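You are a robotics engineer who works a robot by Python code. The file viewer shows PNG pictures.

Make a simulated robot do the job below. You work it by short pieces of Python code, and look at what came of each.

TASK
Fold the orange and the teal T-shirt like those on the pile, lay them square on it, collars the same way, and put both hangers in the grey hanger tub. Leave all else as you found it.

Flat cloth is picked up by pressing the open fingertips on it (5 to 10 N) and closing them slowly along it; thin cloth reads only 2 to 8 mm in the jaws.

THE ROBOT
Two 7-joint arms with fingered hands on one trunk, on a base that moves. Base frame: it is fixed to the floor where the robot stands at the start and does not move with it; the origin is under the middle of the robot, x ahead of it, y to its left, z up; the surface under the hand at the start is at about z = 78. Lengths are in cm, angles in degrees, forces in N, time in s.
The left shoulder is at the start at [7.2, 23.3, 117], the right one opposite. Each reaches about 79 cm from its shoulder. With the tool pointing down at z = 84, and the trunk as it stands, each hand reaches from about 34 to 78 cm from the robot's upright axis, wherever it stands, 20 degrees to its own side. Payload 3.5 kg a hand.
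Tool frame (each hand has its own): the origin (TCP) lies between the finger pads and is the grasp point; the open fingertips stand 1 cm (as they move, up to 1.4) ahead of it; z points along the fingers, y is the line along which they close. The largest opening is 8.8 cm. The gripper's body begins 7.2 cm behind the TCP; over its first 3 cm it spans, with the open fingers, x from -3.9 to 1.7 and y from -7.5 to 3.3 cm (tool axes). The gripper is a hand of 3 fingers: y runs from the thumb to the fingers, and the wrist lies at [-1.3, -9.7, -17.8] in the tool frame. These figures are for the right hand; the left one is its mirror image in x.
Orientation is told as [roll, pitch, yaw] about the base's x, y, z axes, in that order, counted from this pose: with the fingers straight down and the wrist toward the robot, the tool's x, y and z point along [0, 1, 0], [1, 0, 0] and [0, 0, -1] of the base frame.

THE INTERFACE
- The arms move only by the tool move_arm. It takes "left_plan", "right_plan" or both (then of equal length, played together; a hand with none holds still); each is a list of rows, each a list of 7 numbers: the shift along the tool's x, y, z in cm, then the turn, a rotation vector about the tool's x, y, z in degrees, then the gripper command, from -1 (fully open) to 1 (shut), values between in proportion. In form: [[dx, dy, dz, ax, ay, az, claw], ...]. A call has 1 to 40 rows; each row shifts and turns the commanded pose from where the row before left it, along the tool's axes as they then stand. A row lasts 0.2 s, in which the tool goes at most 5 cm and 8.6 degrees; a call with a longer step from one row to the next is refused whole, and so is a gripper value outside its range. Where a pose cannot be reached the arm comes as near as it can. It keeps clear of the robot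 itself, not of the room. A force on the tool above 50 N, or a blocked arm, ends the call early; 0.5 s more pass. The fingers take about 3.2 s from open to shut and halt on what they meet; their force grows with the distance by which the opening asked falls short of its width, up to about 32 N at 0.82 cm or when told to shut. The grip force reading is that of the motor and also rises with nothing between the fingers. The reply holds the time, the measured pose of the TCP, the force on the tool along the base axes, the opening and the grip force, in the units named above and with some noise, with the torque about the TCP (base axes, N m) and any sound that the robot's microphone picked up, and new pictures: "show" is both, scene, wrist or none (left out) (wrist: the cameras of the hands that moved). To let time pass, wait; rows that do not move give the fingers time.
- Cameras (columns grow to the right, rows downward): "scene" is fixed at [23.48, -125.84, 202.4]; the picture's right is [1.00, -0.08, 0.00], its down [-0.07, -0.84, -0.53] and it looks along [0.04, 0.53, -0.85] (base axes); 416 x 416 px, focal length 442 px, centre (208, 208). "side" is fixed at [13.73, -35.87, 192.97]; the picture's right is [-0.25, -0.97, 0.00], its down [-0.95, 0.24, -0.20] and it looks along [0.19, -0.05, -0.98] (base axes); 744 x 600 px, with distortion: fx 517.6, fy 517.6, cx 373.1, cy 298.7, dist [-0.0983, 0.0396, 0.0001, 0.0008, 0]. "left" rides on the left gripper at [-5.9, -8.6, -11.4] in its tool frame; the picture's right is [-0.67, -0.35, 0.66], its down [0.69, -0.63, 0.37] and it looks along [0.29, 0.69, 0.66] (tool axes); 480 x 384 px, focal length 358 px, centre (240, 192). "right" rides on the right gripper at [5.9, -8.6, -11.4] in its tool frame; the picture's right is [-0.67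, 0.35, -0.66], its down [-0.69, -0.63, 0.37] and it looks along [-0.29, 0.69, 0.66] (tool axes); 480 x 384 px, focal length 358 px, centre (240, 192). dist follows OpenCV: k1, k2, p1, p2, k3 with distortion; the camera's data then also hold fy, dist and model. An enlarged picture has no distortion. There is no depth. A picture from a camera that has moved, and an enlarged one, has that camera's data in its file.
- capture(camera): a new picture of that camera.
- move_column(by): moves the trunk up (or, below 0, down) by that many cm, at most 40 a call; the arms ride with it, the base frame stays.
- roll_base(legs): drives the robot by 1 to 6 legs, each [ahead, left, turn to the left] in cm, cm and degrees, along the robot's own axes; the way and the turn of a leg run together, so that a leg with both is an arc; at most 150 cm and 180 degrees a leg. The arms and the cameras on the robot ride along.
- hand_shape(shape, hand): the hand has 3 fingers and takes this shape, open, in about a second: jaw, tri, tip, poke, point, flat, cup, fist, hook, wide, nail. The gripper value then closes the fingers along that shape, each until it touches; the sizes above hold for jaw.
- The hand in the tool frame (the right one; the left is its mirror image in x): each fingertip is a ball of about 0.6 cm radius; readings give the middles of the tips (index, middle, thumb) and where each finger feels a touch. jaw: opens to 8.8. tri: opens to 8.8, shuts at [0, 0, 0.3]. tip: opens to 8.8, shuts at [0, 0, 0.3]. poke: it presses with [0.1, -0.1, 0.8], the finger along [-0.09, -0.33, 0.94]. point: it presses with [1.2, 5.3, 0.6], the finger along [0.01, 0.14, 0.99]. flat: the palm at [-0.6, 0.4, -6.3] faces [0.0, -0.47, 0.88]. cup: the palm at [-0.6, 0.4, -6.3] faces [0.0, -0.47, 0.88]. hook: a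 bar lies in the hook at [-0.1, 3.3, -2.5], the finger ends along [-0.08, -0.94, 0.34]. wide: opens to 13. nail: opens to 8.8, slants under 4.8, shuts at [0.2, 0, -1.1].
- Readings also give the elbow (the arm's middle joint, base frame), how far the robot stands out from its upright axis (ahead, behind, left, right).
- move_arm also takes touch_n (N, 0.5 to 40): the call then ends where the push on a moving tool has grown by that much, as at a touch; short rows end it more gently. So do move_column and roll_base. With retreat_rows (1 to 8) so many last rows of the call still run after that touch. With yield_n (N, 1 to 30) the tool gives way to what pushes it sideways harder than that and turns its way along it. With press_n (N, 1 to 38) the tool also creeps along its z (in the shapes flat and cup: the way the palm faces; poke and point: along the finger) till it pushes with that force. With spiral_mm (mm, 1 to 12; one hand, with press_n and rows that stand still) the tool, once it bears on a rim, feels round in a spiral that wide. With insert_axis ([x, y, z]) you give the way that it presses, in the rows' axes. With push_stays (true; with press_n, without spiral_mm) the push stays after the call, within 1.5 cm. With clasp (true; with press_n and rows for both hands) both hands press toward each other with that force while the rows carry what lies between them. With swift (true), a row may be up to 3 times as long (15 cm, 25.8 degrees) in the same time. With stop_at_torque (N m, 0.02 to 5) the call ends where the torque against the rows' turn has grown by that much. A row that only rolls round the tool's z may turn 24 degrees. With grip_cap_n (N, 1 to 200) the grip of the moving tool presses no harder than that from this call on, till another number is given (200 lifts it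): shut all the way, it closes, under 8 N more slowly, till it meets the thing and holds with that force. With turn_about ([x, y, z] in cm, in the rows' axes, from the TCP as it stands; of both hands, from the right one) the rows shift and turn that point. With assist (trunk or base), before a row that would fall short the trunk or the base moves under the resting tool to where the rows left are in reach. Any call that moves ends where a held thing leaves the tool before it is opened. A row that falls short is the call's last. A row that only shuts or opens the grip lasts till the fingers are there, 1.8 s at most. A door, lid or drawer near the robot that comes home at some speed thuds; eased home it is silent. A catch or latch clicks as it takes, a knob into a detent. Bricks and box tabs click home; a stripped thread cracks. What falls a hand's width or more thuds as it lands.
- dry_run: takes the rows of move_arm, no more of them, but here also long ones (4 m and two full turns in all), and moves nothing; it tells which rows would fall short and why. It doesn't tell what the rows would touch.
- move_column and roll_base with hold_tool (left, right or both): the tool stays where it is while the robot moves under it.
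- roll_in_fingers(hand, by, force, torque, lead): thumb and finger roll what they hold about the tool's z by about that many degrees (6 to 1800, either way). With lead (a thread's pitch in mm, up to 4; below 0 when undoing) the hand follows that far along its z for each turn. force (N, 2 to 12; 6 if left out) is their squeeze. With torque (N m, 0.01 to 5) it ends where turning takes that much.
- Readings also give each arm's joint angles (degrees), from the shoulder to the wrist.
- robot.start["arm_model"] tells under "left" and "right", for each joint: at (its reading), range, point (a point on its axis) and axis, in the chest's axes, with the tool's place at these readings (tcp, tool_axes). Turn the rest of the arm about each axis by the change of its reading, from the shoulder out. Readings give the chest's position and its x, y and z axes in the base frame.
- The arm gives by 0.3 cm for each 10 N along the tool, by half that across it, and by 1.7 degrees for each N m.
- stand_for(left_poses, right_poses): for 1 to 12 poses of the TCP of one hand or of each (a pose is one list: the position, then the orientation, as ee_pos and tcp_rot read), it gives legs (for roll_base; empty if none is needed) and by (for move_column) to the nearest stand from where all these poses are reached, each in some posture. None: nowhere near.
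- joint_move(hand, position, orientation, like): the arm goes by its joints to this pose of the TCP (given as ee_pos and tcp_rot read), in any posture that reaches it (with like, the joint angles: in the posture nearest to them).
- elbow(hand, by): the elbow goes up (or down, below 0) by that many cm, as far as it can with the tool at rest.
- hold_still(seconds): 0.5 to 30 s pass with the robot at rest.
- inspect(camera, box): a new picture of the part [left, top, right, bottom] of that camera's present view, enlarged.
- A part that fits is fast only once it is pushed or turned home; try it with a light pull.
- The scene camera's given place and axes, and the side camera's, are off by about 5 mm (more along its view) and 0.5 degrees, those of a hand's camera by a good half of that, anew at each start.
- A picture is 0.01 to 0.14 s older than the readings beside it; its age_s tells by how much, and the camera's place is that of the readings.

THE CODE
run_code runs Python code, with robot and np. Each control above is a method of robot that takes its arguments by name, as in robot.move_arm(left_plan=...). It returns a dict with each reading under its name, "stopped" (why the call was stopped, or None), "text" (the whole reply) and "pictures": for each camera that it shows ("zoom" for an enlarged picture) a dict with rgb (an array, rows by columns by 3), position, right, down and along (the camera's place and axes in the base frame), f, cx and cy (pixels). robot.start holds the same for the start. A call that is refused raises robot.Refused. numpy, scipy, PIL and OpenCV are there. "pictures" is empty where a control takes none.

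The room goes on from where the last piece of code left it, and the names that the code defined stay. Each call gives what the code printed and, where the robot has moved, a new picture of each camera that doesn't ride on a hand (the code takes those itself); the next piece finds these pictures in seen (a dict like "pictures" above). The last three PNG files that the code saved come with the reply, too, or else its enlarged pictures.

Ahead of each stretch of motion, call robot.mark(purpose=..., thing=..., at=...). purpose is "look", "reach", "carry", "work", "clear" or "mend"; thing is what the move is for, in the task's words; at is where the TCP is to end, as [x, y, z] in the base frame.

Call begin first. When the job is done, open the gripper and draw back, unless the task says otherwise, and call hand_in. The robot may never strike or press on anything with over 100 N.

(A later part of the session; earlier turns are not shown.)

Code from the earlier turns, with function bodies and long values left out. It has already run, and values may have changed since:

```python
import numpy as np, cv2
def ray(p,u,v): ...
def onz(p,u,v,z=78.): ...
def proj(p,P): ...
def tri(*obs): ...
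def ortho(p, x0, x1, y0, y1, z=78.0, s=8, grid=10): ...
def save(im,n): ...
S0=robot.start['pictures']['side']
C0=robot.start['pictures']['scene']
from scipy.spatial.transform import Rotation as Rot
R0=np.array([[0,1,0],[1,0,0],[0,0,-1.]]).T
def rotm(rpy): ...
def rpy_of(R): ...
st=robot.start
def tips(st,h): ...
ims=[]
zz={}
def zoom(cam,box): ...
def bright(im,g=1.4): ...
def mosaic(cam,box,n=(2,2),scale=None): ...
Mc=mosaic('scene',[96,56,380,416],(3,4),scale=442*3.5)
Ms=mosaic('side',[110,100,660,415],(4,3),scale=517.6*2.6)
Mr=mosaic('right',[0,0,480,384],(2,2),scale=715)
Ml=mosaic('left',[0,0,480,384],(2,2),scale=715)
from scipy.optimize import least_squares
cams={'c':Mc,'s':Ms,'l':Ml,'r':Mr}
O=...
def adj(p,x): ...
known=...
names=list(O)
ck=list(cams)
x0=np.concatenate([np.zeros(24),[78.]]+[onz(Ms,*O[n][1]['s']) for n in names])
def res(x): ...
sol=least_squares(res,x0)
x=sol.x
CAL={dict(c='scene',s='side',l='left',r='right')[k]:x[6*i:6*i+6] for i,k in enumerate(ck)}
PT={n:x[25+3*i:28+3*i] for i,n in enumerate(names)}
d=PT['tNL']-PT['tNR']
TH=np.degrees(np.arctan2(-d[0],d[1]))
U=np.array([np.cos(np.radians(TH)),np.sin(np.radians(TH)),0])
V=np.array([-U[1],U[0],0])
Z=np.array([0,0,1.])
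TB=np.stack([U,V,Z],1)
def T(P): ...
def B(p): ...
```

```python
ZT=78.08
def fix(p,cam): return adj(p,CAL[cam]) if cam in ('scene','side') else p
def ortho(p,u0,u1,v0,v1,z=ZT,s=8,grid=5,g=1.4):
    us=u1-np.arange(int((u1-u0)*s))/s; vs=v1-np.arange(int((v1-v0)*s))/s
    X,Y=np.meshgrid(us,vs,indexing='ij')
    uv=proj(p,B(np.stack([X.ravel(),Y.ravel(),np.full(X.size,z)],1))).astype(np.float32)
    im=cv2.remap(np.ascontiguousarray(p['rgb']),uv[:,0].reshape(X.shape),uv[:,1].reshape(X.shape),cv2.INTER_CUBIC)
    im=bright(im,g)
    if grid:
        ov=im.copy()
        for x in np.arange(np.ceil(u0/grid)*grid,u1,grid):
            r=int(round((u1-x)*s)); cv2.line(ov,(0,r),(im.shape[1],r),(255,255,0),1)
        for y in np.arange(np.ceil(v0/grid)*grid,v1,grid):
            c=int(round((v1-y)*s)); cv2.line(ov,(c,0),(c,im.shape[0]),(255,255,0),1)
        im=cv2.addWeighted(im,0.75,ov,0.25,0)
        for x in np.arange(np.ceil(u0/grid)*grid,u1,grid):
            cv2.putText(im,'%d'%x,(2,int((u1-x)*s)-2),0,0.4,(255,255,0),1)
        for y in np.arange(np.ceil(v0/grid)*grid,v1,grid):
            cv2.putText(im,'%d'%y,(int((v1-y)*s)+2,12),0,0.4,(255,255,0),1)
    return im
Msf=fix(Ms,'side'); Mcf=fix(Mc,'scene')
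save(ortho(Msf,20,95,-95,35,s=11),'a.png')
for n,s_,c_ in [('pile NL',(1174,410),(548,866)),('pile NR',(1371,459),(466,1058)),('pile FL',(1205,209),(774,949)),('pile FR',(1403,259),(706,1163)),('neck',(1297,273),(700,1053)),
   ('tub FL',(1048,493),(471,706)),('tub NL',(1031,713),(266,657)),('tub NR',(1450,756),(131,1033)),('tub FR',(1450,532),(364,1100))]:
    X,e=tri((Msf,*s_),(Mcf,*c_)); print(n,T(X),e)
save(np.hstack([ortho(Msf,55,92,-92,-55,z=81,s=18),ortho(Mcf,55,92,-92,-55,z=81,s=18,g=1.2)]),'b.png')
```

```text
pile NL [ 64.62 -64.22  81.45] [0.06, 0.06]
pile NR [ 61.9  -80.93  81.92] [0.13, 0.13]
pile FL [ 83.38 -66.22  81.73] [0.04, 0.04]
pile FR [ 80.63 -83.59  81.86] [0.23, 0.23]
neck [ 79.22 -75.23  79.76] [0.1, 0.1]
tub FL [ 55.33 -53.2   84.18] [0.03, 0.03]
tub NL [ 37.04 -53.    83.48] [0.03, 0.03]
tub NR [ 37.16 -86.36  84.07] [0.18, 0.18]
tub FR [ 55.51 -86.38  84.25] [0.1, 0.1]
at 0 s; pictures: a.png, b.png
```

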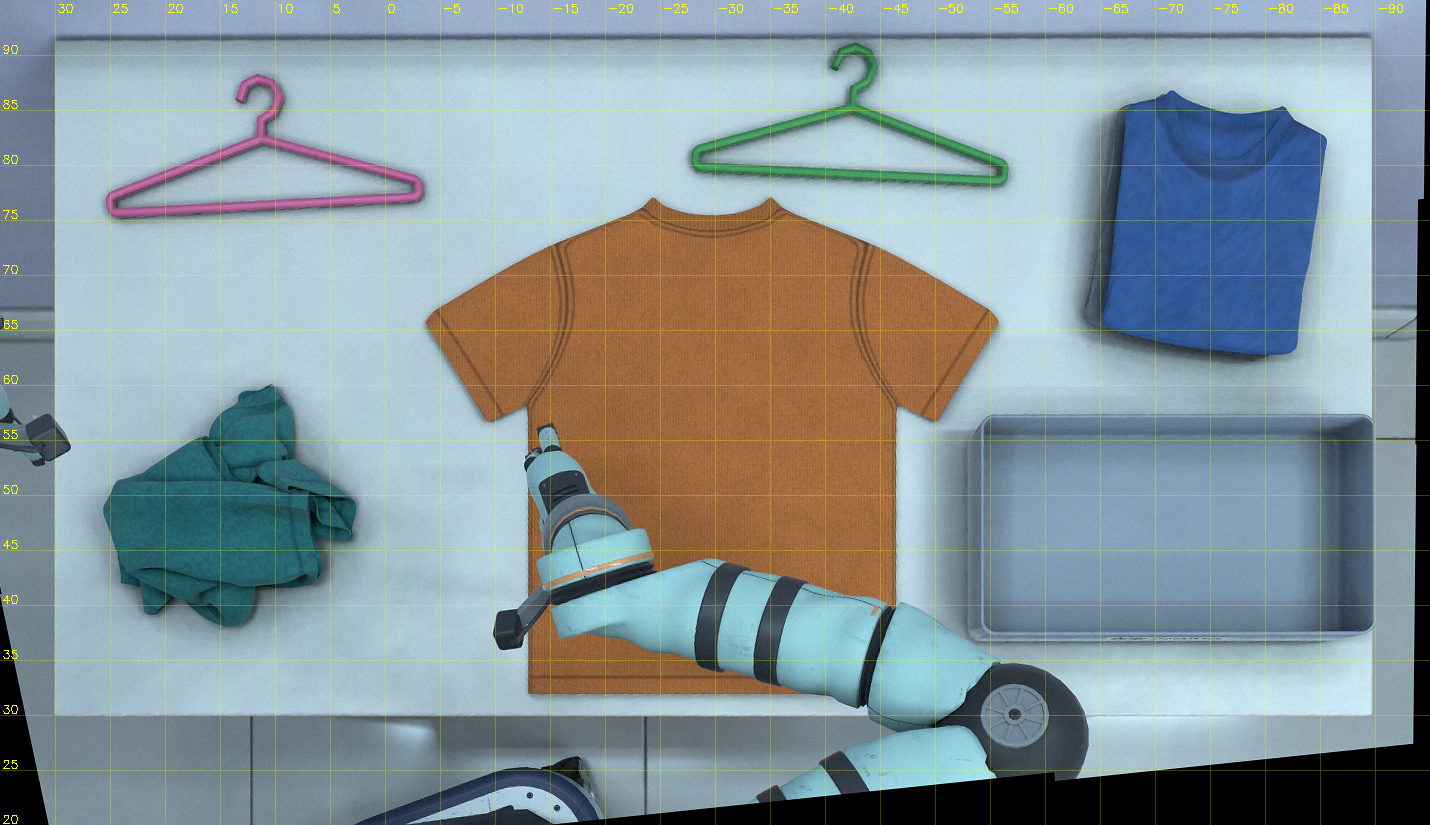

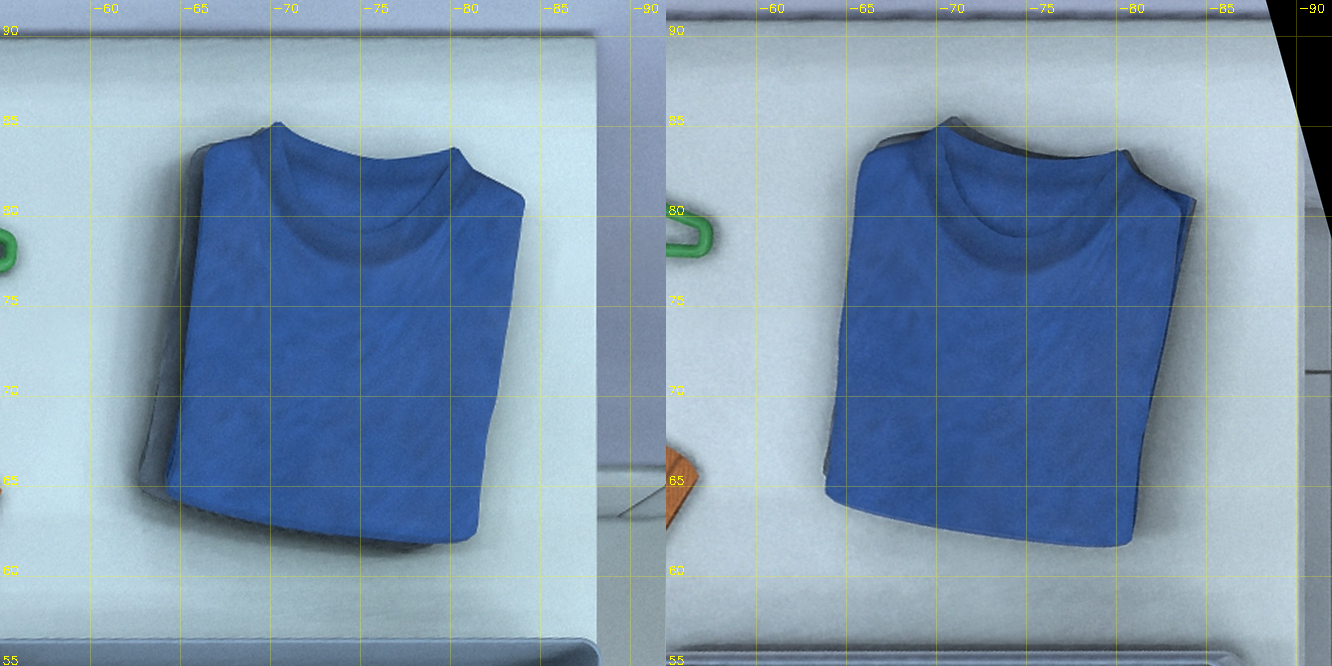

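```python
AM=robot.start['arm_model']
def fk(h,q):
    m=AM[h]; R=np.eye(3); t=np.zeros(3); P=[];A=[]
    for i in range(7):
        p=np.array(m['point'][i]); a=np.array(m['axis'][i]); a=a/np.linalg.norm(a)
        P.append(R@p+t); A.append(R@a)
        th=np.radians(q[i]-m['at'][i]); K=np.array([[0,-a[2],a[1]],[a[2],0,-a[0]],[-a[1],a[0],0]])
        Ri=np.eye(3)+np.sin(th)*K+(1-np.cos(th))*K@K
        t=t+R@(p-Ri@p); R=R@Ri
    return R@np.array(m['tcp'])+t, R@np.array(m['tool_axes']).T, np.array(P), np.array(A)
def chest(st): return np.array(st['chest position']), np.array(st['chest axes']).T
c,Rc=chest(st)
for h in ('left','right'):
    p,R,P,A=fk(h,st[h+'_joint angles']); print(c+Rc@p, rpy_of(Rc@R)); print(c+P@Rc.T)
def pose(u,v,z,yaw,pitch=0,roll=0):
    "table-frame pose -> base list"
    R=TB@Rot.from_euler('z',yaw,degrees=True).as_matrix()@Rot.from_euler('xy',[roll,pitch],degrees=True).as_matrix()@R0
    return [float(a) for a in list(B([u,v,z]))+list(rpy_of(R))]
v0=-29.8
tests={
'left fold':([pose(64,v0+24,79,-58),pose(64,v0-7,80,-58)],[pose(34,v0+15,79,90),pose(34,v0+2,80,90)]),
'shoulders':([pose(73,v0+7,79,0)],[pose(73,v0-7,79,0)]),
'pile':([pose(82,-68,83,0)],[pose(80,-82,83,0)]),
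'pile tilt':([pose(82,-68,83,0,-25)],[pose(80,-82,83,0,-25)]),
}
for k,(l,r) in tests.items():
    a=robot.stand_for(left_poses=l,right_poses=r); print(k,a['text'])
```

```text
[ 55.76   1.17 103.17] [ 0.08 -0.06  0.01]
[[  5.    17.3  114.94]
 [  7.23  23.32 116.98]
 [ 15.7   25.97 118.65]
 [ 36.37  29.42 122.37]
 [ 41.34  21.22 122.27]
 [ 46.05   2.41 120.94]
 [ 49.37   2.42 116.55]]
[ 37.05 -32.46  90.22] [-0.12 -0.21  0.16]
[[  4.99 -17.3  114.94]
 [  5.12 -24.04 114.92]
 [  5.33 -33.05 115.44]
 [  8.55 -54.08 115.71]
 [ 16.01 -48.8  112.82]
 [ 27.29 -33.72 107.96]
 [ 30.62 -33.73 103.58]]
left fold legs: [[0.0, -22.5, 0.0], [0.0, 0.0, -30.0]]
by: -10.0
shoulders legs: [[15.0, -22.5, 0.0], [0.0, 0.0, -15.0]]
by: -10.0
pile legs: [[0.0, -60.0, 0.0], [0.0, 0.0, -30.0]]
by: -10.0
pile tilt legs: [[0.0, -67.5, 0.0], [0.0, 0.0, -15.0]]
by: -10.0
at 0 s; pictures: scene, side
```

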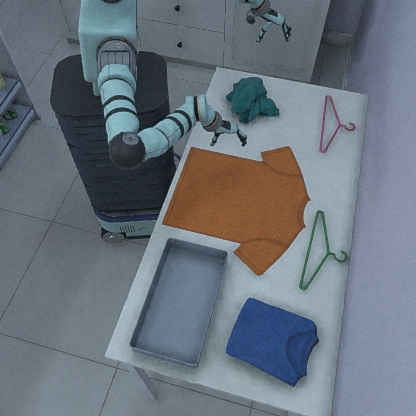

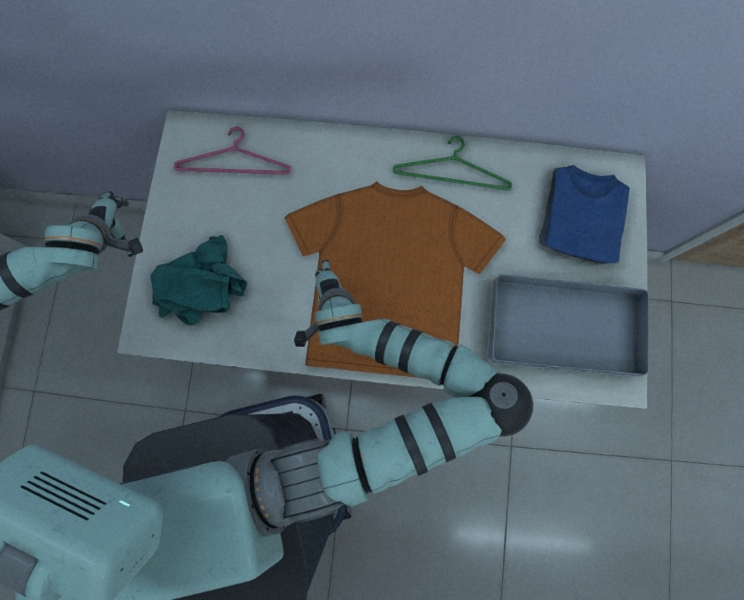

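```python
from scipy.spatial.transform import Slerp
def Rt(yaw,pitch=0,roll=0):
    "tool orientation in table axes; yaw, then (in the yawed frame) pitch (<0: fingers forward) and roll"
    return Rot.from_euler('z',yaw,degrees=True).as_matrix()@Rot.from_euler('xy',[roll,pitch],degrees=True).as_matrix()@R0
def lean(R,du,dv):
    "lean fingers toward +u by du, +v by dv degrees"
    return Rot.from_rotvec(np.radians([dv,-du,0])).as_matrix()@R
ST=dict(robot.start)
GR={'left':-1.,'right':-1.}
def cur(h): return T(ST[h+'_ee_pos']), TB.T@rotm(ST[h+'_tcp_rot'])
def upd(r):
    for k,v in r.items():
        if k not in('pictures',): ST[k]=v
    return r
def gw(w): return float(np.clip(1-2*w/8.8,-1,1))
def rows_from(seq,p0,R0_):
    rows=[];p,R=p0,R0_
    for q,Rq,g in seq:
        d=R.T@(q-p); a=Rot.from_matrix(R.T@Rq).as_rotvec(degrees=True)
        rows.append([float(x) for x in (*d,*a,g)]); p,R=q,Rq
    return rows
def plan(way,step=4.5,ang=8.0,start=None):
    """way: {hand:[(pos,R,grip[,nmin]),...]} equal lengths -> {hand: seq}"""
    hs=list(way); n=len(way[hs[0]]); out={h:[] for h in hs}
    last={h:(start[h] if start else (*cur(h),GR[h])) for h in hs}
    for i in range(n):
        N=1; tg={}
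        for h in hs:
            w=way[h][i]; p0,R0_,g0=last[h]
            p=p0 if w[0] is None else np.array(w[0],float); R=R0_ if w[1] is None else w[1]; g=g0 if w[2] is None else w[2]
            tg[h]=(p,R,g)
            N=max(N,int(np.ceil(np.linalg.norm(p-p0)/step-1e-6)),int(np.ceil(np.degrees(Rot.from_matrix(R0_.T@R).magnitude())/ang-1e-6)),w[3] if len(w)>3 else 1)
        for h in hs:
            p0,R0_,g0=last[h]; p,R,g=tg[h]; rv=Rot.from_matrix(R0_.T@R).as_rotvec()
            for k in range(1,N+1):
                t=k/N; out[h].append((p0+(p-p0)*t,R0_@Rot.from_rotvec(rv*t).as_matrix(),g0+(g-g0)*t))
            last[h]=tg[h]
    return out
def torows(seqs): return {h+'_plan':rows_from(s,*cur(h)) for h,s in seqs.items()}
def status():
    for h in('left','right'):
        p,R=cur(h); print(' ',h,'p',p,'rpy',rpy_of(R).round(0),'F',T(ST[h+'_ft_force']).round(1),'w',ST[h+'_grip_width'],'gf',ST[h+'_gripper_force'],'q',np.round(ST[h+'_joint angles']).astype(int).tolist(),'elb',T(ST[h+'_elbow']).round(0))
def base():
    x,y,hd=ST['robot x, y, heading']; p=T([x,y,0]); return np.array([p[0],p[1],hd-TH])
def virt(stand,dz=0):
    "map a pose meant for another stand (u,v,heading) and trunk shift to the present one"
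    b=base(); Rz=Rot.from_euler('z',b[2]-stand[2],degrees=True).as_matrix()
    return lambda p,R:(Rz@(np.array(p,float)-[stand[0],stand[1],dz])+[b[0],b[1],0],Rz@R)
def dry(way,stand=None,dz=0,step=60,ang=60):
    if stand is not None:
        f=virt(stand,dz); way={h:[(*f(w[0],w[1]),w[2]) for w in ws] for h,ws in way.items()}
    r=robot.dry_run(**torows(plan(way,step,ang))); return r['text']
def ik(h,p,R,q0,it=60):
    q=np.array(q0,float); rg=np.array(AM[h]['range'])
    for _ in range(it):
        pp,RR,P,A=fk(h,q); e=np.concatenate([p-pp,20*Rot.from_matrix(R@RR.T).as_rotvec()])
        if np.linalg.norm(e)<0.02: break
        J=np.vstack([np.cross(A,pp-P).T,20*A.T])
        for _2 in range(3):
            dq=np.degrees(J.T@np.linalg.solve(J@J.T+1.0*np.eye(6),e))
            bad=((q<=rg[:,0]+2.01)&(dq<0))|((q>=rg[:,1]-2.01)&(dq>0))
            if not bad.any(): break
            J[:,bad]=0
        dq*=min(1,15/max(1e-9,np.abs(dq).max())); q=np.clip(q+dq,rg[:,0]+2,rg[:,1]-2)
    return q,np.linalg.norm(e)
print(base())
for stand in [(2,v0,0),(4,v0+3,0),(3,v0+3,-10)]:
  for dz in (0,-8):
    L=[([64,v0+24,90],Rt(-58),0),([64,v0+24,79],Rt(-58),0),([64,v0+9,92],Rt(-58),0),([64,v0-7,80],Rt(-58),0)]
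    Rr=[([34,v0+15,90],Rt(90),0),([34,v0+15,79],Rt(90),0),([34,v0+9,85],Rt(90),0),([34,v0+2,80],Rt(90),0)]
    print(stand,dz,dry({'left':L,'right':Rr},stand,dz,ang=200))
```

```text
[-0.03  0.23 20.01]
(2, -29.8, 0) 0 right hand would fall short: row 1 (row 1: joint 4 at its end (1 is at the shoulder); short by 40.4 cm and 75.0 degrees; another posture of the arm reaches the last pose; with assist the robot looks for a place from which the rows are in reach)
left fingertips at the last pose, as now bent (base frame): [[64.1, -11.3, 80.0], [65.4, -10.7, 79.9], [59.3, -2.7, 80.1]]
right fingertips at the last pose, as now bent (base frame): [[31.5, 7.1, 79.9], [32.9, 7.2, 79.8], [31.9, -2.8, 80.0]]
(2, -29.8, 0) -8 right hand would fall short: row 1 (row 1: joint 4 at its end (1 is at the shoulder); short by 43.1 cm and 79.0 degrees; another posture of the arm reaches the last pose; with assist the robot looks for a place from which the rows are in reach)
left fingertips at the last pose, as now bent (base frame): [[64.1, -11.3, 88.0], [65.3, -10.7, 87.9], [59.3, -2.6, 88.1]]
right fingertips at the last pose, as now bent (base frame): [[31.5, 7.1, 87.9], [32.9, 7.2, 87.8], [31.9, -2.8, 88.0]]
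(4, -26.8, 0) 0 right hand would fall short: row 1 (row 1: joint 4 at its end (1 is at the shoulder); short by 39.2 cm and 77.0 degrees; another posture of the arm reaches the last pose; with assist the robot looks for a place from which the rows are in reach)
left fingertips at the last pose, as now bent (base frame): [[62.1, -14.3, 80.0], [63.3, -13.7, 79.9], [57.3, -5.6, 80.1]]
right fingertips at the last pose, as now bent (base frame): [[29.4, 4.1, 79.9], [30.8, 4.2, 79.8], [29.9, -5.8, 80.0]]
(4, -26.8, 0) -8 right hand would fall short: row 1, 2 (row 1: joint 4 at its end (1 is at the shoulder); short by 40.9 cm and 79.0 degrees; another posture of the arm reaches the last pose; with assist the robot looks for a place from which the rows are in reach)
left fingertips at the last pose, as now bent (base frame): [[62.1, -14.3, 88.0], [63.3, -13.7, 87.9], [57.3, -5.6, 88.1]]
right fingertips at the last pose, as now bent (base frame): [[29.4, 4.1, 87.9], [30.8, 4.2, 87.8], [29.9, -5.8, 88.0]]
(3, -26.8, -10) 0 right hand would fall short: row 1 (row 1: joint 4 at its end (1 is at the shoulder); short by 44.5 cm and 87.0 degrees; another posture of the arm reaches the last pose; with assist the robot looks for a place from which the rows are in reach)
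left fingertips at the last pose, as now bent (base frame): [[64.7, -3.1, 80.0], [65.8, -2.3, 79.9], [58.4, 4.6, 80.1]]
right fingertips at the last pose, as now bent (base frame): [[29.3, 9.3, 79.9], [30.7, 9.7, 79.8], [31.5, -0.3, 80.0]]
(3, -26.8, -10) -8 right hand would fall short: row 1 (row 1: joint 4 at its end (1 is at the shoulder); short by 46.1 cm and 89.0 degrees; another posture of the arm reaches the last pose; with assist the robot looks for a place from which the rows are in reach)
left fingertips at the last pose, as now bent (base frame): [[64.7, -3.1, 88.0], [65.8, -2.3, 87.9], [58.4, 4.6, 88.1]]
right fingertips at the last pose, as now bent (base frame): [[29.3, 9.3, 87.9], [30.7, 9.7, 87.8], [31.5, -0.3, 88.0]]
at 0 s; pictures: scene, side
```

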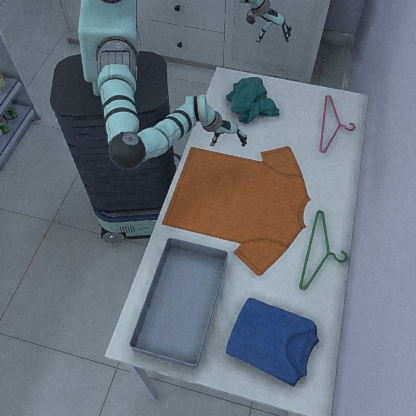

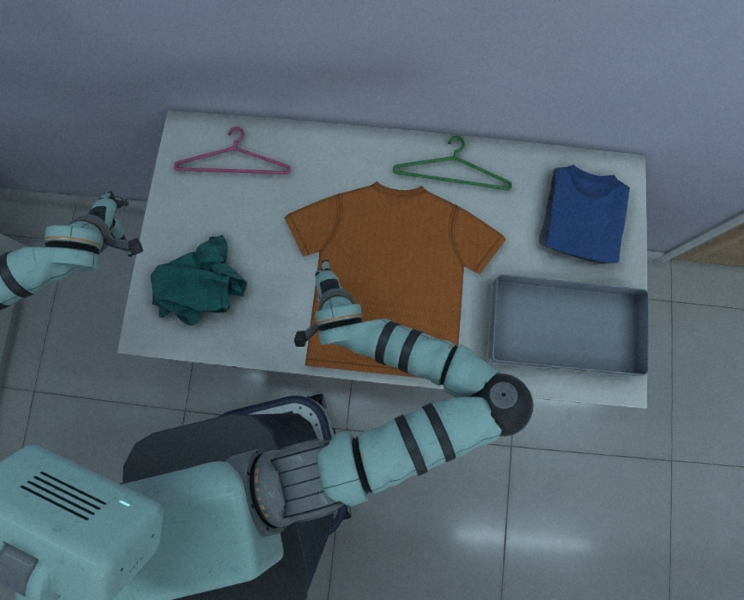

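```python
def short(t): return ' | '.join(l for l in t.split('\n') if 'fingertips' not in l)[:420]
for stand in [(2,v0,0)]:
  for dz in (0,-6):
    for yaw in (-100,-135,-160,-180):
      Rr=[([55,v0-28,92],Rt(30),0),([65,v0-21.5,88],Rt(58),0),([65,v0-21.5,79],Rt(58),0),([66,v0-9,89],Rt(58),0),([66,v0+4,80],Rt(58),0)]
      L=[([48,v0-2,96],Rt(yaw/2),0),([35,v0-14,88],Rt(yaw),0),([35,v0-14,79],Rt(yaw),0),([36,v0-9,84],Rt(yaw),0),([36,v0-3,80],Rt(yaw),0)]
      print(stand,dz,yaw,short(dry({'left':L,'right':Rr},stand,dz,step=15,ang=25)))
```

```text
(2, -29.8, 0) 0 -100 every row is in reach
(2, -29.8, 0) 0 -135 every row is in reach
(2, -29.8, 0) 0 -160 every row is in reach
(2, -29.8, 0) 0 -180 every row is in reach
(2, -29.8, 0) -6 -100 every row is in reach
(2, -29.8, 0) -6 -135 every row is in reach
(2, -29.8, 0) -6 -160 every row is in reach
(2, -29.8, 0) -6 -180 every row is in reach
at 0 s; pictures: scene, side
```

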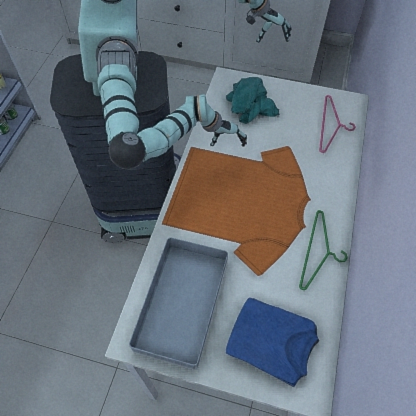

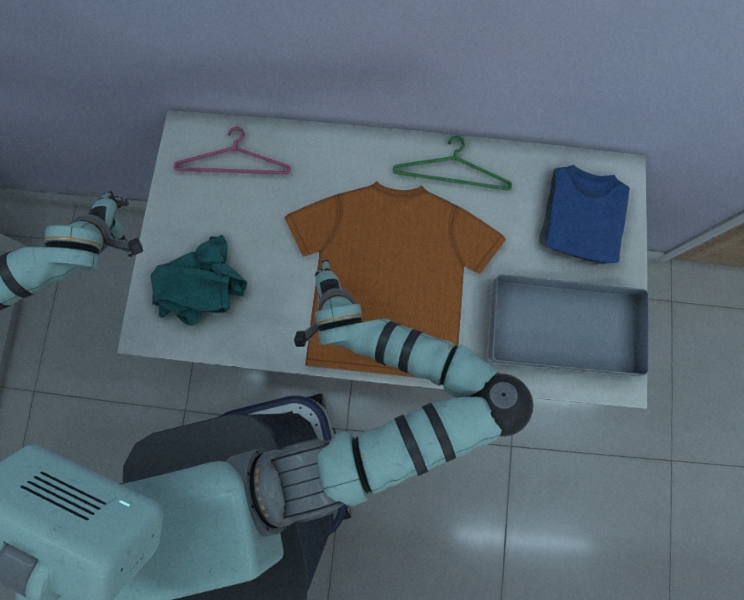

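```python
def leg_to(u,v,hd):
    b=base(); th=hd-b[2]; d=np.array([u-b[0],v-b[1]]); a=np.radians(b[2]+th/2)
    k=np.sinc(np.radians(th/2)/np.pi)
    return [float((np.cos(a)*d[0]+np.sin(a)*d[1])/k),float((-np.sin(a)*d[0]+np.cos(a)*d[1])/k),float(th)]
def mark(purpose,thing,p): robot.mark(purpose=purpose,thing=thing,at=[float(a) for a in B(p)])
def drive(u,v,hd,**kw):
    l=leg_to(u,v,hd); r=upd(robot.roll_base(legs=[l],**kw)); print('drive',np.round(l,1),r['stopped'],base()); return r
mark('reach','orange T-shirt',[65,-51.3,79])
r=drive(2,v0,0); print(r['text']); status()
```

```text
drive [ -3.2 -30.1 -20. ] None [  1.78 -30.46   0.51]
t: 2.7
left_ee_pos: [44.71, -47.37, 102.9]
left_tcp_rot: [0.2, 0.1, -19.7]
left_ft_force: [0.0, 2.1, 0.2]
left_moment: [-0.2, 0.04, -0.18]
left_grip_width: 8.77
left_gripper_force: 0.1
left_shape: jaw
left_fingertips: [[-0.47, 4.92, 0.24], [0.92, 5.01, 0.33], [-0.04, -5.06, 0.08]]
left_joint angles: [102.9, 39.0, -79.0, 93.9, 91.9, -93.9, 109.1]
left_elbow: [35.8, -14.0, 122.4]
right_ee_pos: [15.64, -72.63, 89.96]
right_tcp_rot: [0.0, 0.0, -19.7]
right_ft_force: [0.4, 0.0, 0.8]
right_moment: [0.03, 0.24, 0.06]
right_grip_width: 8.77
right_gripper_force: 0.1
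right_shape: jaw
right_fingertips: [[0.55, 4.89, 0.19], [-0.9, 5.05, 0.22], [-0.02, -4.97, 0.07]]
right_joint angles: [3.7, 93.5, -14.8, 140.8, 60.1, -66.5, 86.1]
right_elbow: [-18.6, -83.1, 115.8]
trunk travel left (down, up): [-23.0, 22.4]
robot x, y, heading: [-8.85, -29.2, -19.7]
stands out: [62.0, 26.0, 35.0, 61.0]
chest position: [-7.2, -29.97, 115.34]
chest axes: [[0.9324, -0.3347, -0.1363], [0.3381, 0.9411, 0.0016], [0.1277, -0.0476, 0.9907]]
  left p [ 58.32 -29.01 102.9 ] rpy [0. 0. 1.] F [-0.7  2.   0.2] w 8.77 gf 0.1 q [103, 39, -79, 94, 92, -94, 109] elb [ 38.  -1. 122.]
  right p [ 39.76 -62.76  89.96] rpy [0. 0. 1.] F [0.4 0.1 0.8] w 8.77 gf 0.1 q [4, 94, -15, 141, 60, -66, 86] elb [ 11. -84. 116.]
at 3 s; pictures: scene, side
```

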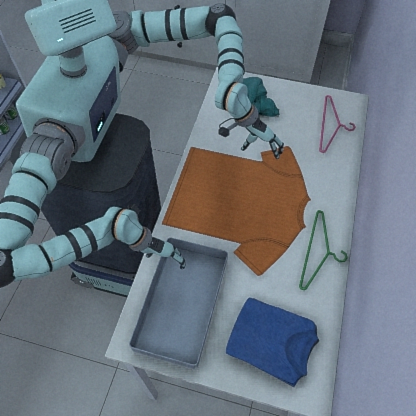

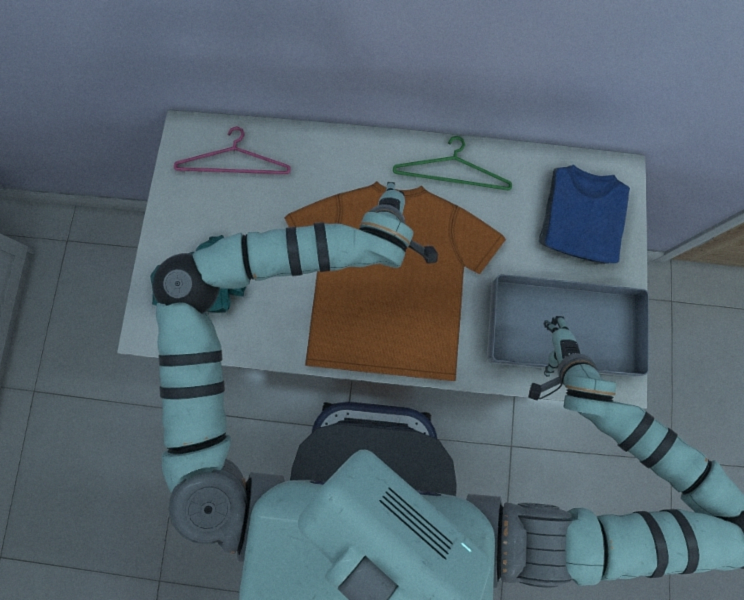

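```python
def go(way,step=4.5,ang=8.0,check=True,**kw):
    seqs=plan(way,step,ang); n=len(next(iter(seqs.values())))
    i=0
    while i<n:
        part={h:s[i:i+40] for h,s in seqs.items()}; rows=torows(part)
        if check:
            t=robot.dry_run(**rows)['text']
            if 'every row is in reach' not in t: print('DRY:',short(t)); raise RuntimeError('out of reach')
        r=upd(robot.move_arm(**rows,**kw)); i+=40
        for h in part: GR[h]=part[h][-1][2]
        if r['stopped']: print('STOPPED',r['stopped']); break
    extra=[l for l in r['text'].split('\n') if not any(l.startswith(k) for k in ('t:','left_','right_','trunk','robot x','stands','chest'))]
    if extra: print('  ',extra)
    return r
def ttips(h): return T(tips(ST,h))
def cap(cam): return fix(robot.capture(camera=cam)['pictures'][cam],cam)
def wrist(name='a.png',g=1.4,sc=2):
    global WL,WR
    WL=mosaic('left',[0,0,480,384],(1,1)); WR=mosaic('right',[0,0,480,384],(1,1))
    WL=cap('left');WR=cap('right')
    save(cv2.resize(bright(np.hstack([WL['rgb'],WR['rgb']]),g),None,fx=sc,fy=sc,interpolation=cv2.INTER_CUBIC),name)
def dirv(yaw): return np.array([np.cos(np.radians(yaw)),np.sin(np.radians(yaw)),0])
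yl,yr=-150,58
pl=np.array([33.1,-45.1,0])-dirv(yl)*2.6; pr=np.array([63.9,-53.5,0])+dirv(yr)*2.6
print(pl,pr)
g=gw(4.0)
mark('reach','orange T-shirt',pr+[0,0,79])
r=go({'left':[([46,-36,96],Rt(-75),gw(6)),(pl+[0,0,86],Rt(yl+15),g),(pl+[0,0,81],Rt(yl),g)],
      'right':[([54,-58,91],Rt(28),gw(6)),(pr+[-1,0,86],Rt(yr-6),g),(pr+[0,0,81],Rt(yr),g)]})
status(); print(ST['left_fingertips'],ST['right_fingertips']); print(ttips('left'),ttips('right'))
wrist()
```

```text
[ 35.35 -43.8    0.  ] [ 65.28 -51.3    0.  ]
   ["left joints allow a turn about the tool's z of: [50.0, -150.0]", "right joints allow a turn about the tool's z of: [150.0, -20.0]"]
  left p [ 35.26 -43.74  81.16] rpy [   0.   -0. -150.] F [0.4 0.7 0.7] w 4.03 gf 0.1 q [74, 6, -73, 72, 126, -89, -52] elb [ 36. -13. 103.]
  right p [ 65.16 -51.17  81.22] rpy [ 0.  0. 58.] F [-0.3 -1.1  0. ] w 4.03 gf 0.0 q [57, 38, -37, 57, 102, -71, -27] elb [ 33. -67. 102.]
[[-0.54, 2.58, 0.29], [0.9, 2.65, 0.31], [-0.02, -2.65, 0.19]] [[0.55, 2.57, 0.39], [-0.97, 2.6, 0.29], [0.05, -2.7, 0.18]]
[[ 32.76 -44.57  80.88]
 [ 33.42 -45.85  80.86]
 [ 37.54 -42.4   80.96]] [[ 66.04 -48.7   80.82]
 [ 67.35 -49.48  80.92]
 [ 63.69 -53.44  81.05]]
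at 8 s; pictures: scene, side, a.png
```

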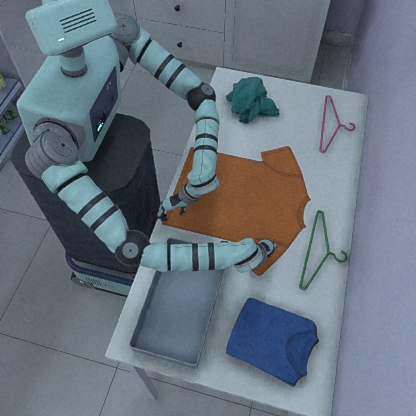

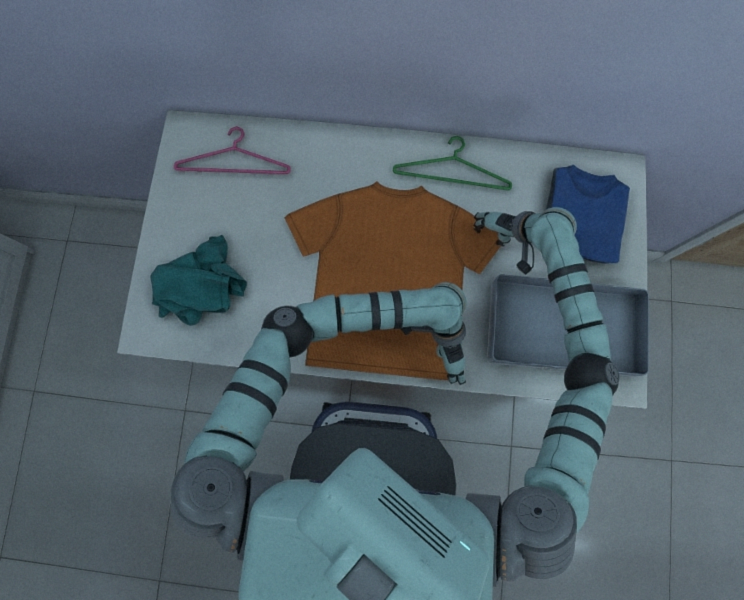

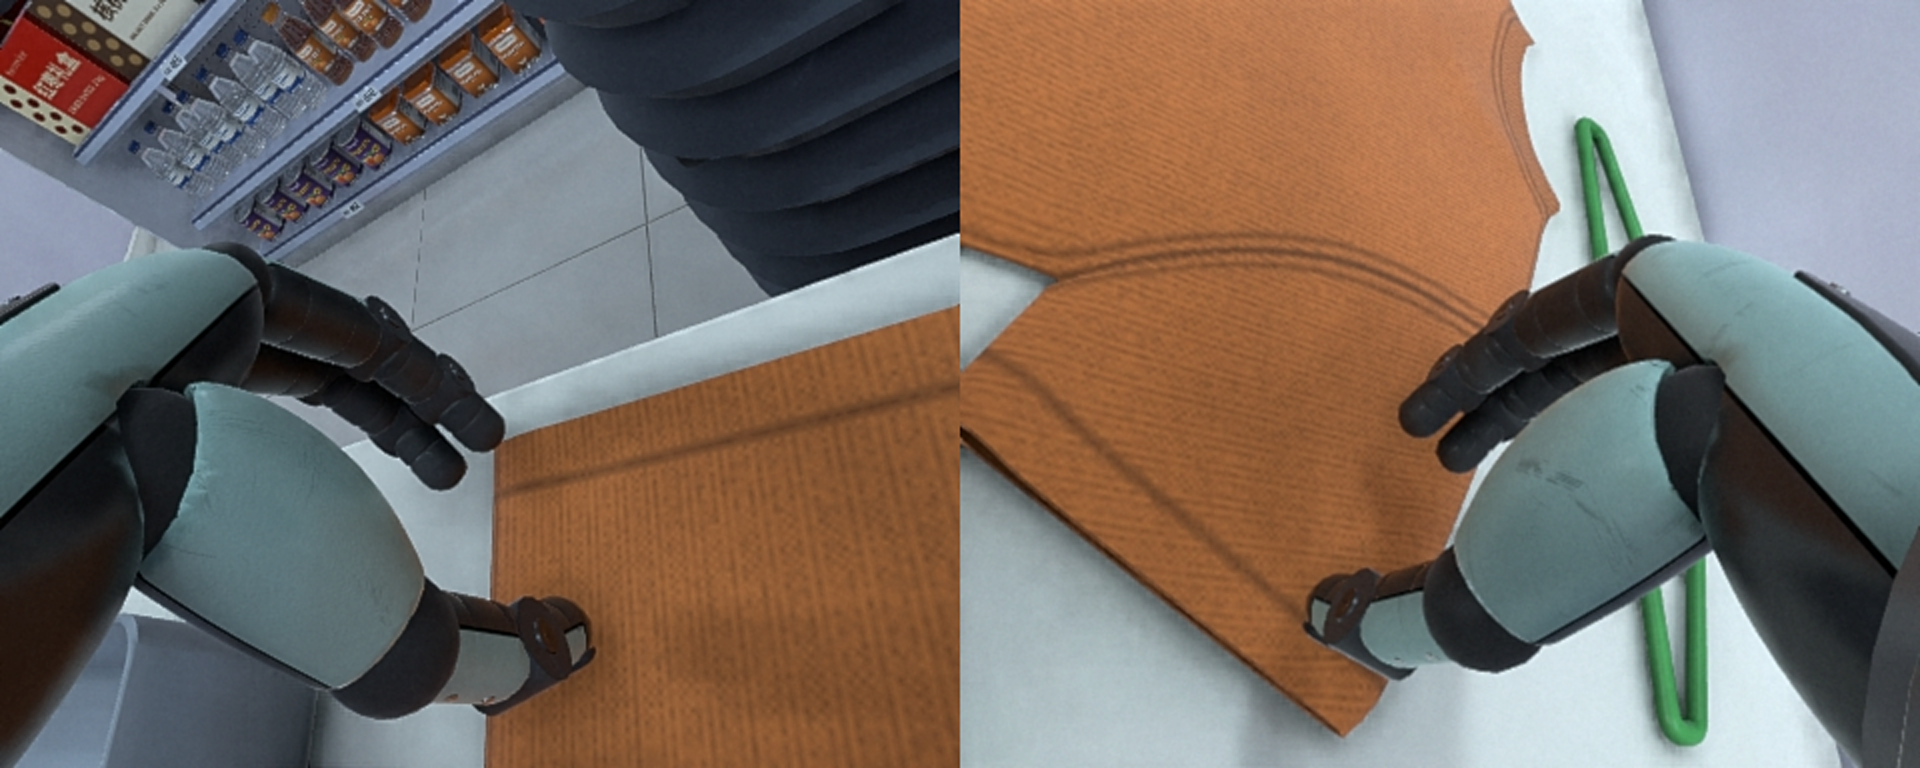

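```python
print(T(onz(WL,497/2,441/2,78.35)),T(onz(WR,383/2,735/2,78.35)),T(onz(WR,573/2,43/2,78.35)),T(onz(WR,100/2,280/2,78.35)))
hc=T(onz(WL,497/2,441/2,78.35)); stp=T(onz(WR,383/2,735/2,78.35))
assert np.linalg.norm(hc[:2]-[32,-46.5])<0.8 and np.linalg.norm(stp[:2]-[65.75,-55.7])<0.8
pl=hc*[1,1,0]+[1.2,1.45,0]-dirv(yl)*2.6; pr=stp*[1,1,0]+[-1.8,2.2,0]+dirv(yr)*2.65
r=go({'left':[(pl+[0,0,79.3],Rt(yl),None,2)],'right':[(pr+[0,0,79.3],Rt(yr),None,2)]}); status()
def pinch(shift,n=10,press=6,pre=4,post=2,**kw):
    "shift: {hand: cm along tool y while closing}"
    rows={}
    for h,s in shift.items():
        g0=GR[h]; rr=[[0,0,0,0,0,0,g0] for _ in range(pre)]
        for k in range(1,n+1): rr.append([0,s/n,0,0,0,0,g0+(1-g0)*k/n])
        rr+=[[0,0,0,0,0,0,1.] for _ in range(post)]
        rows[h+'_plan']=rr
    r=upd(robot.move_arm(**rows,press_n=press,**kw))
    for h in shift: GR[h]=1.
    print([l for l in r['text'].split('\n') if not any(l.startswith(k) for k in ('left_','right_','trunk','robot x','stands','chest')) or 'touch' in l],r['stopped']); return r
mark('work','orange T-shirt',pr+[0,0,79])
r=pinch({'left':-1.2,'right':1.5}); status(); print(ttips('left'),ttips('right')); wrist()
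```

```text
[ 31.9  -46.46  78.35] [ 65.25 -55.25  78.35] [ 76.28 -25.04  78.35] [ 58.14 -46.41  78.35]
   ["left joints allow a turn about the tool's z of: [50.0, -150.0]", "right joints allow a turn about the tool's z of: [150.0, -20.0]"]
  left p [ 35.3  -43.71  79.33] rpy [   0.    0. -150.] F [-0.5  0.3  1.9] w 4.03 gf 0.0 q [72, 5, -74, 70, 125, -88, -54] elb [ 35. -13. 102.]
  right p [ 64.9  -50.77  79.28] rpy [-0. -0. 58.] F [ 1.5 -0.1  0. ] w 4.03 gf 0.2 q [55, 37, -37, 56, 100, -69, -29] elb [ 33. -66. 101.]
['t: 12.3', "left joints allow a turn about the tool's z of: [50.0, -150.0]", "right joints allow a turn about the tool's z of: [140.0, -20.0]"] None
  left p [ 36.28 -43.13  79.06] rpy [   0.    0. -150.] F [-0.8 -1.3  7.8] w 0.52 gf 31.7 q [72, 5, -73, 67, 126, -90, -56] elb [ 35. -13. 102.]
  right p [ 65.66 -49.55  79.05] rpy [-0. -0. 58.] F [1.1 1.  6.2] w 0.44 gf 31.9 q [57, 34, -37, 52, 100, -68, -30] elb [ 33. -65. 101.]
[[ 35.23 -43.18  78.73]
 [ 36.23 -44.2   78.88]
 [ 36.43 -42.81  79.1 ]] [[ 65.61 -48.58  78.81]
 [ 66.69 -49.56  78.96]
 [ 65.24 -49.81  79.03]]
at 12 s; pictures: scene, side, a.png
```

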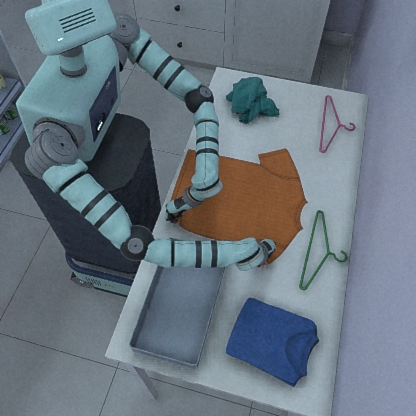

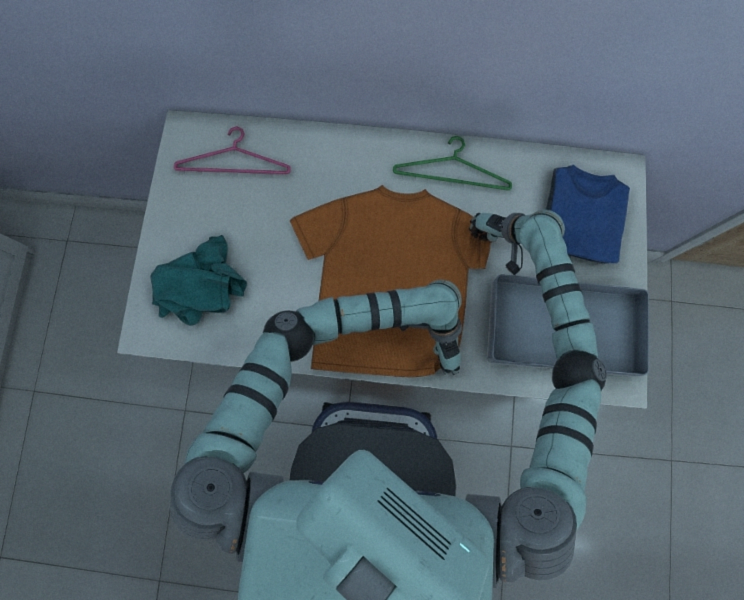

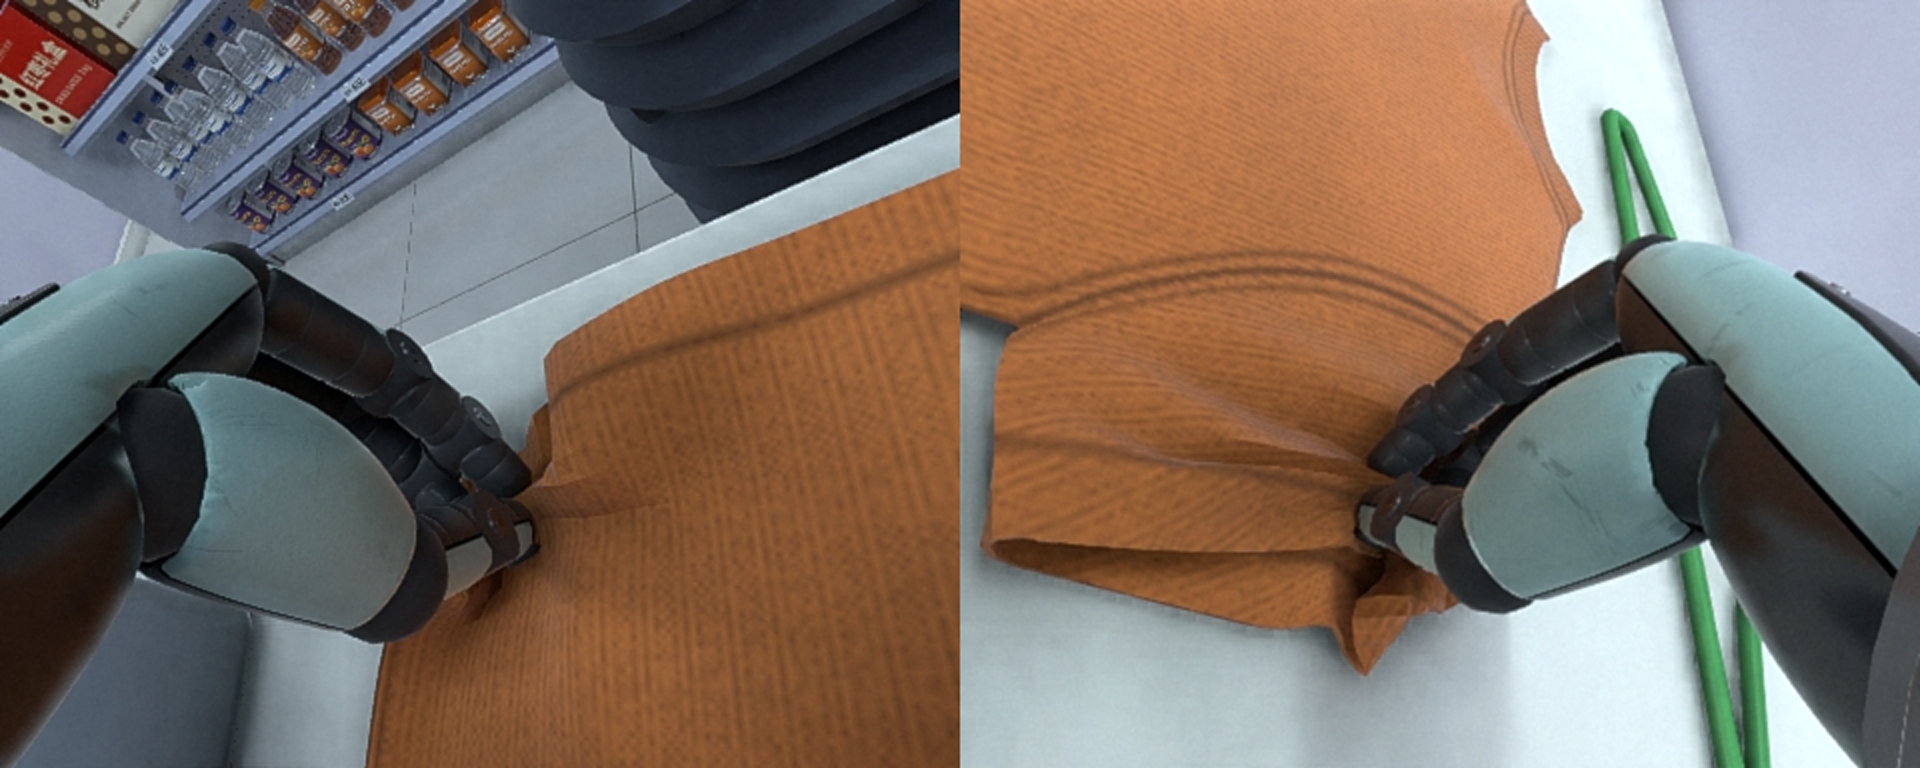

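```python
def tbox(cam,u0,u1,v0_,v1,z=ZT,m=6):
    P=fix(S0 if cam=='side' else C0,cam); uv=proj(P,B([[u,v,z] for u in(u0,u1) for v in (v0_,v1)]))
    W,H=(744,600) if cam=='side' else (416,416)
    return [max(0,uv[:,0].min()-m),max(0,uv[:,1].min()-m),min(W,uv[:,0].max()+m),min(H,uv[:,1].max()+m)]
def top(u0=26,u1=84,v0_=-62,v1=2,z=78.4,s=14,name='a.png',cams=('side','scene')):
    global PS,PC
    out=[]
    for cam in cams:
        b=tbox(cam,u0,u1,v0_,v1,z); w=b[2]-b[0];h=b[3]-b[1]
        n=(int(np.ceil(w/170)),int(np.ceil(h/140))) if cam=='side' else (int(np.ceil(w/90)),int(np.ceil(h/90)))
        p=fix(mosaic(cam,b,n),cam)
        if cam=='side': PS=p
        else: PC=p
        out.append(ortho(p,u0,u1,v0_,v1,z=z,s=s,g=1.5 if cam=='side' else 1.3))
    save(np.hstack(out),name)
top()
```

```text
at 12 s; pictures: a.png
```

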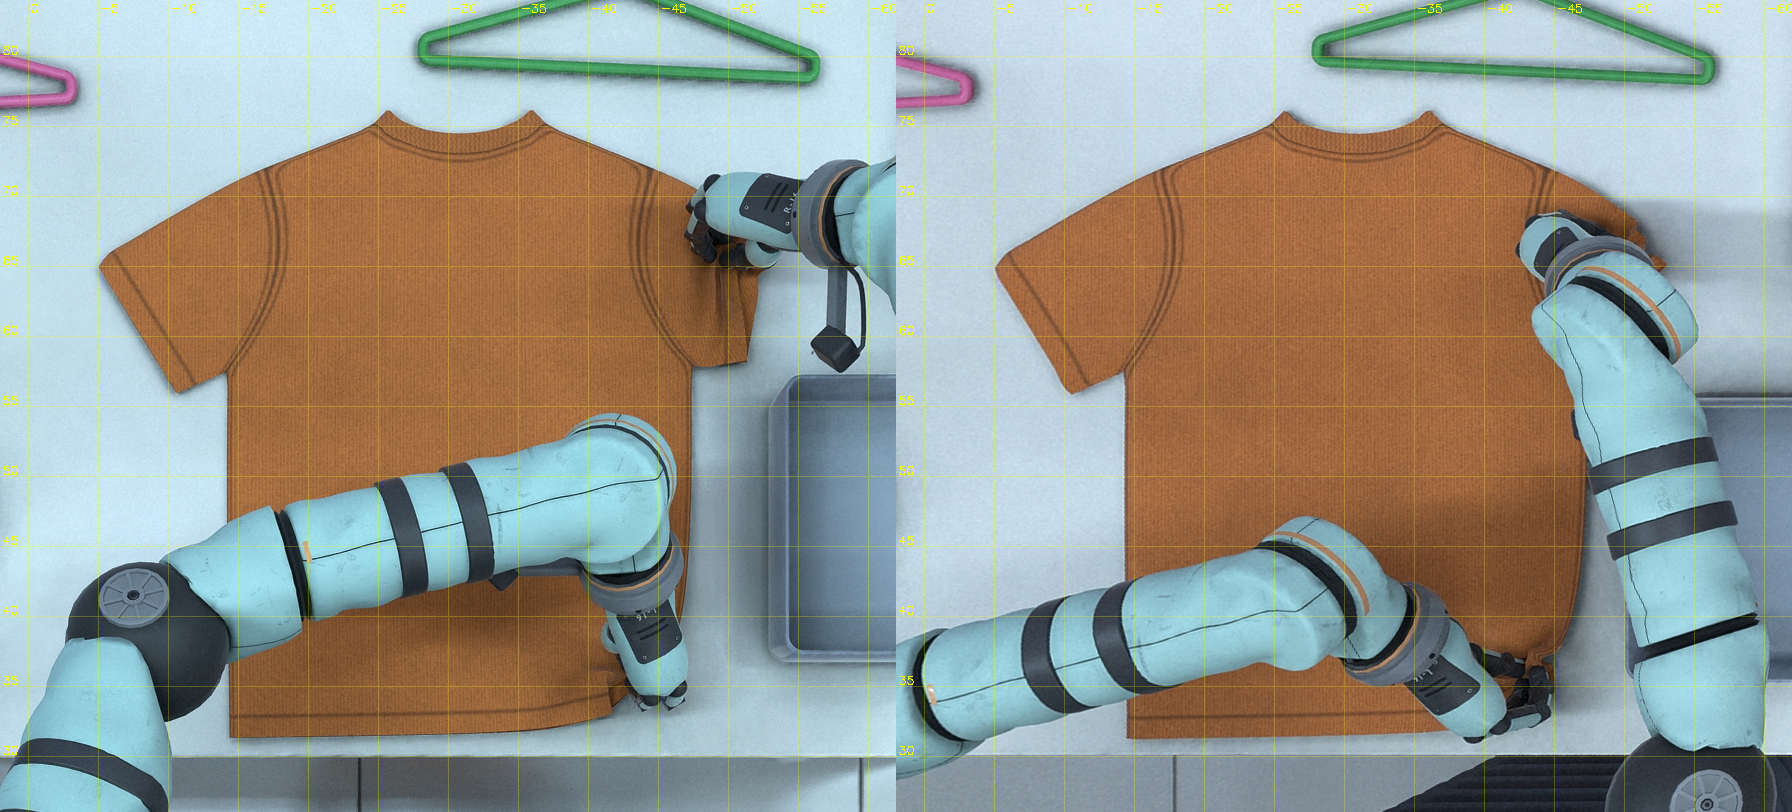

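```python
def arc(p0,p1,hgt,n=12,R0_=None,R1=None,g=None):
    p0=np.array(p0,float);p1=np.array(p1,float); out=[]
    for k in range(1,n+1):
        th=np.pi*k/n; t=(1-np.cos(th))/2
        R=None
        if R1 is not None: R=R0_@Rot.from_rotvec(Rot.from_matrix(R0_.T@R1).as_rotvec()*k/n).as_matrix()
        out.append((p0+(p1-p0)*t+[0,0,hgt*np.sin(th)],R,g))
    return out
pl,Rl=cur('left'); pr,Rr=cur('right')
el=np.array([36.0,-35.4,80.0]); er=np.array([65.7,-29.0,80.0])
mark('work','orange T-shirt',er)
r=go({'left':arc(pl,el,3.8,14),'right':arc(pr,er,9.0,14)}); status(); wrist('b.png'); top()
```

```text
["left joints allow a turn about the tool's z of: [50.0, -160.0]", "right joints allow a turn about the tool's z of: [40.0, -10.0]"]
  left p [ 36.02 -35.28  79.86] rpy [   0.    0. -150.] F [0.5 0.4 2.8] w 0.3 gf 31.7 q [68, 20, -72, 86, 125, -90, -53] elb [ 36.  -4. 102.]
  right p [ 65.66 -28.93  79.69] rpy [-0. -0. 58.] F [-0.8  0.9  2.6] w 0.15 gf 32.0 q [69, 12, -45, 40, 85, -59, -15] elb [ 37. -52. 103.]
at 16 s; pictures: scene, side, b.png, a.png
```

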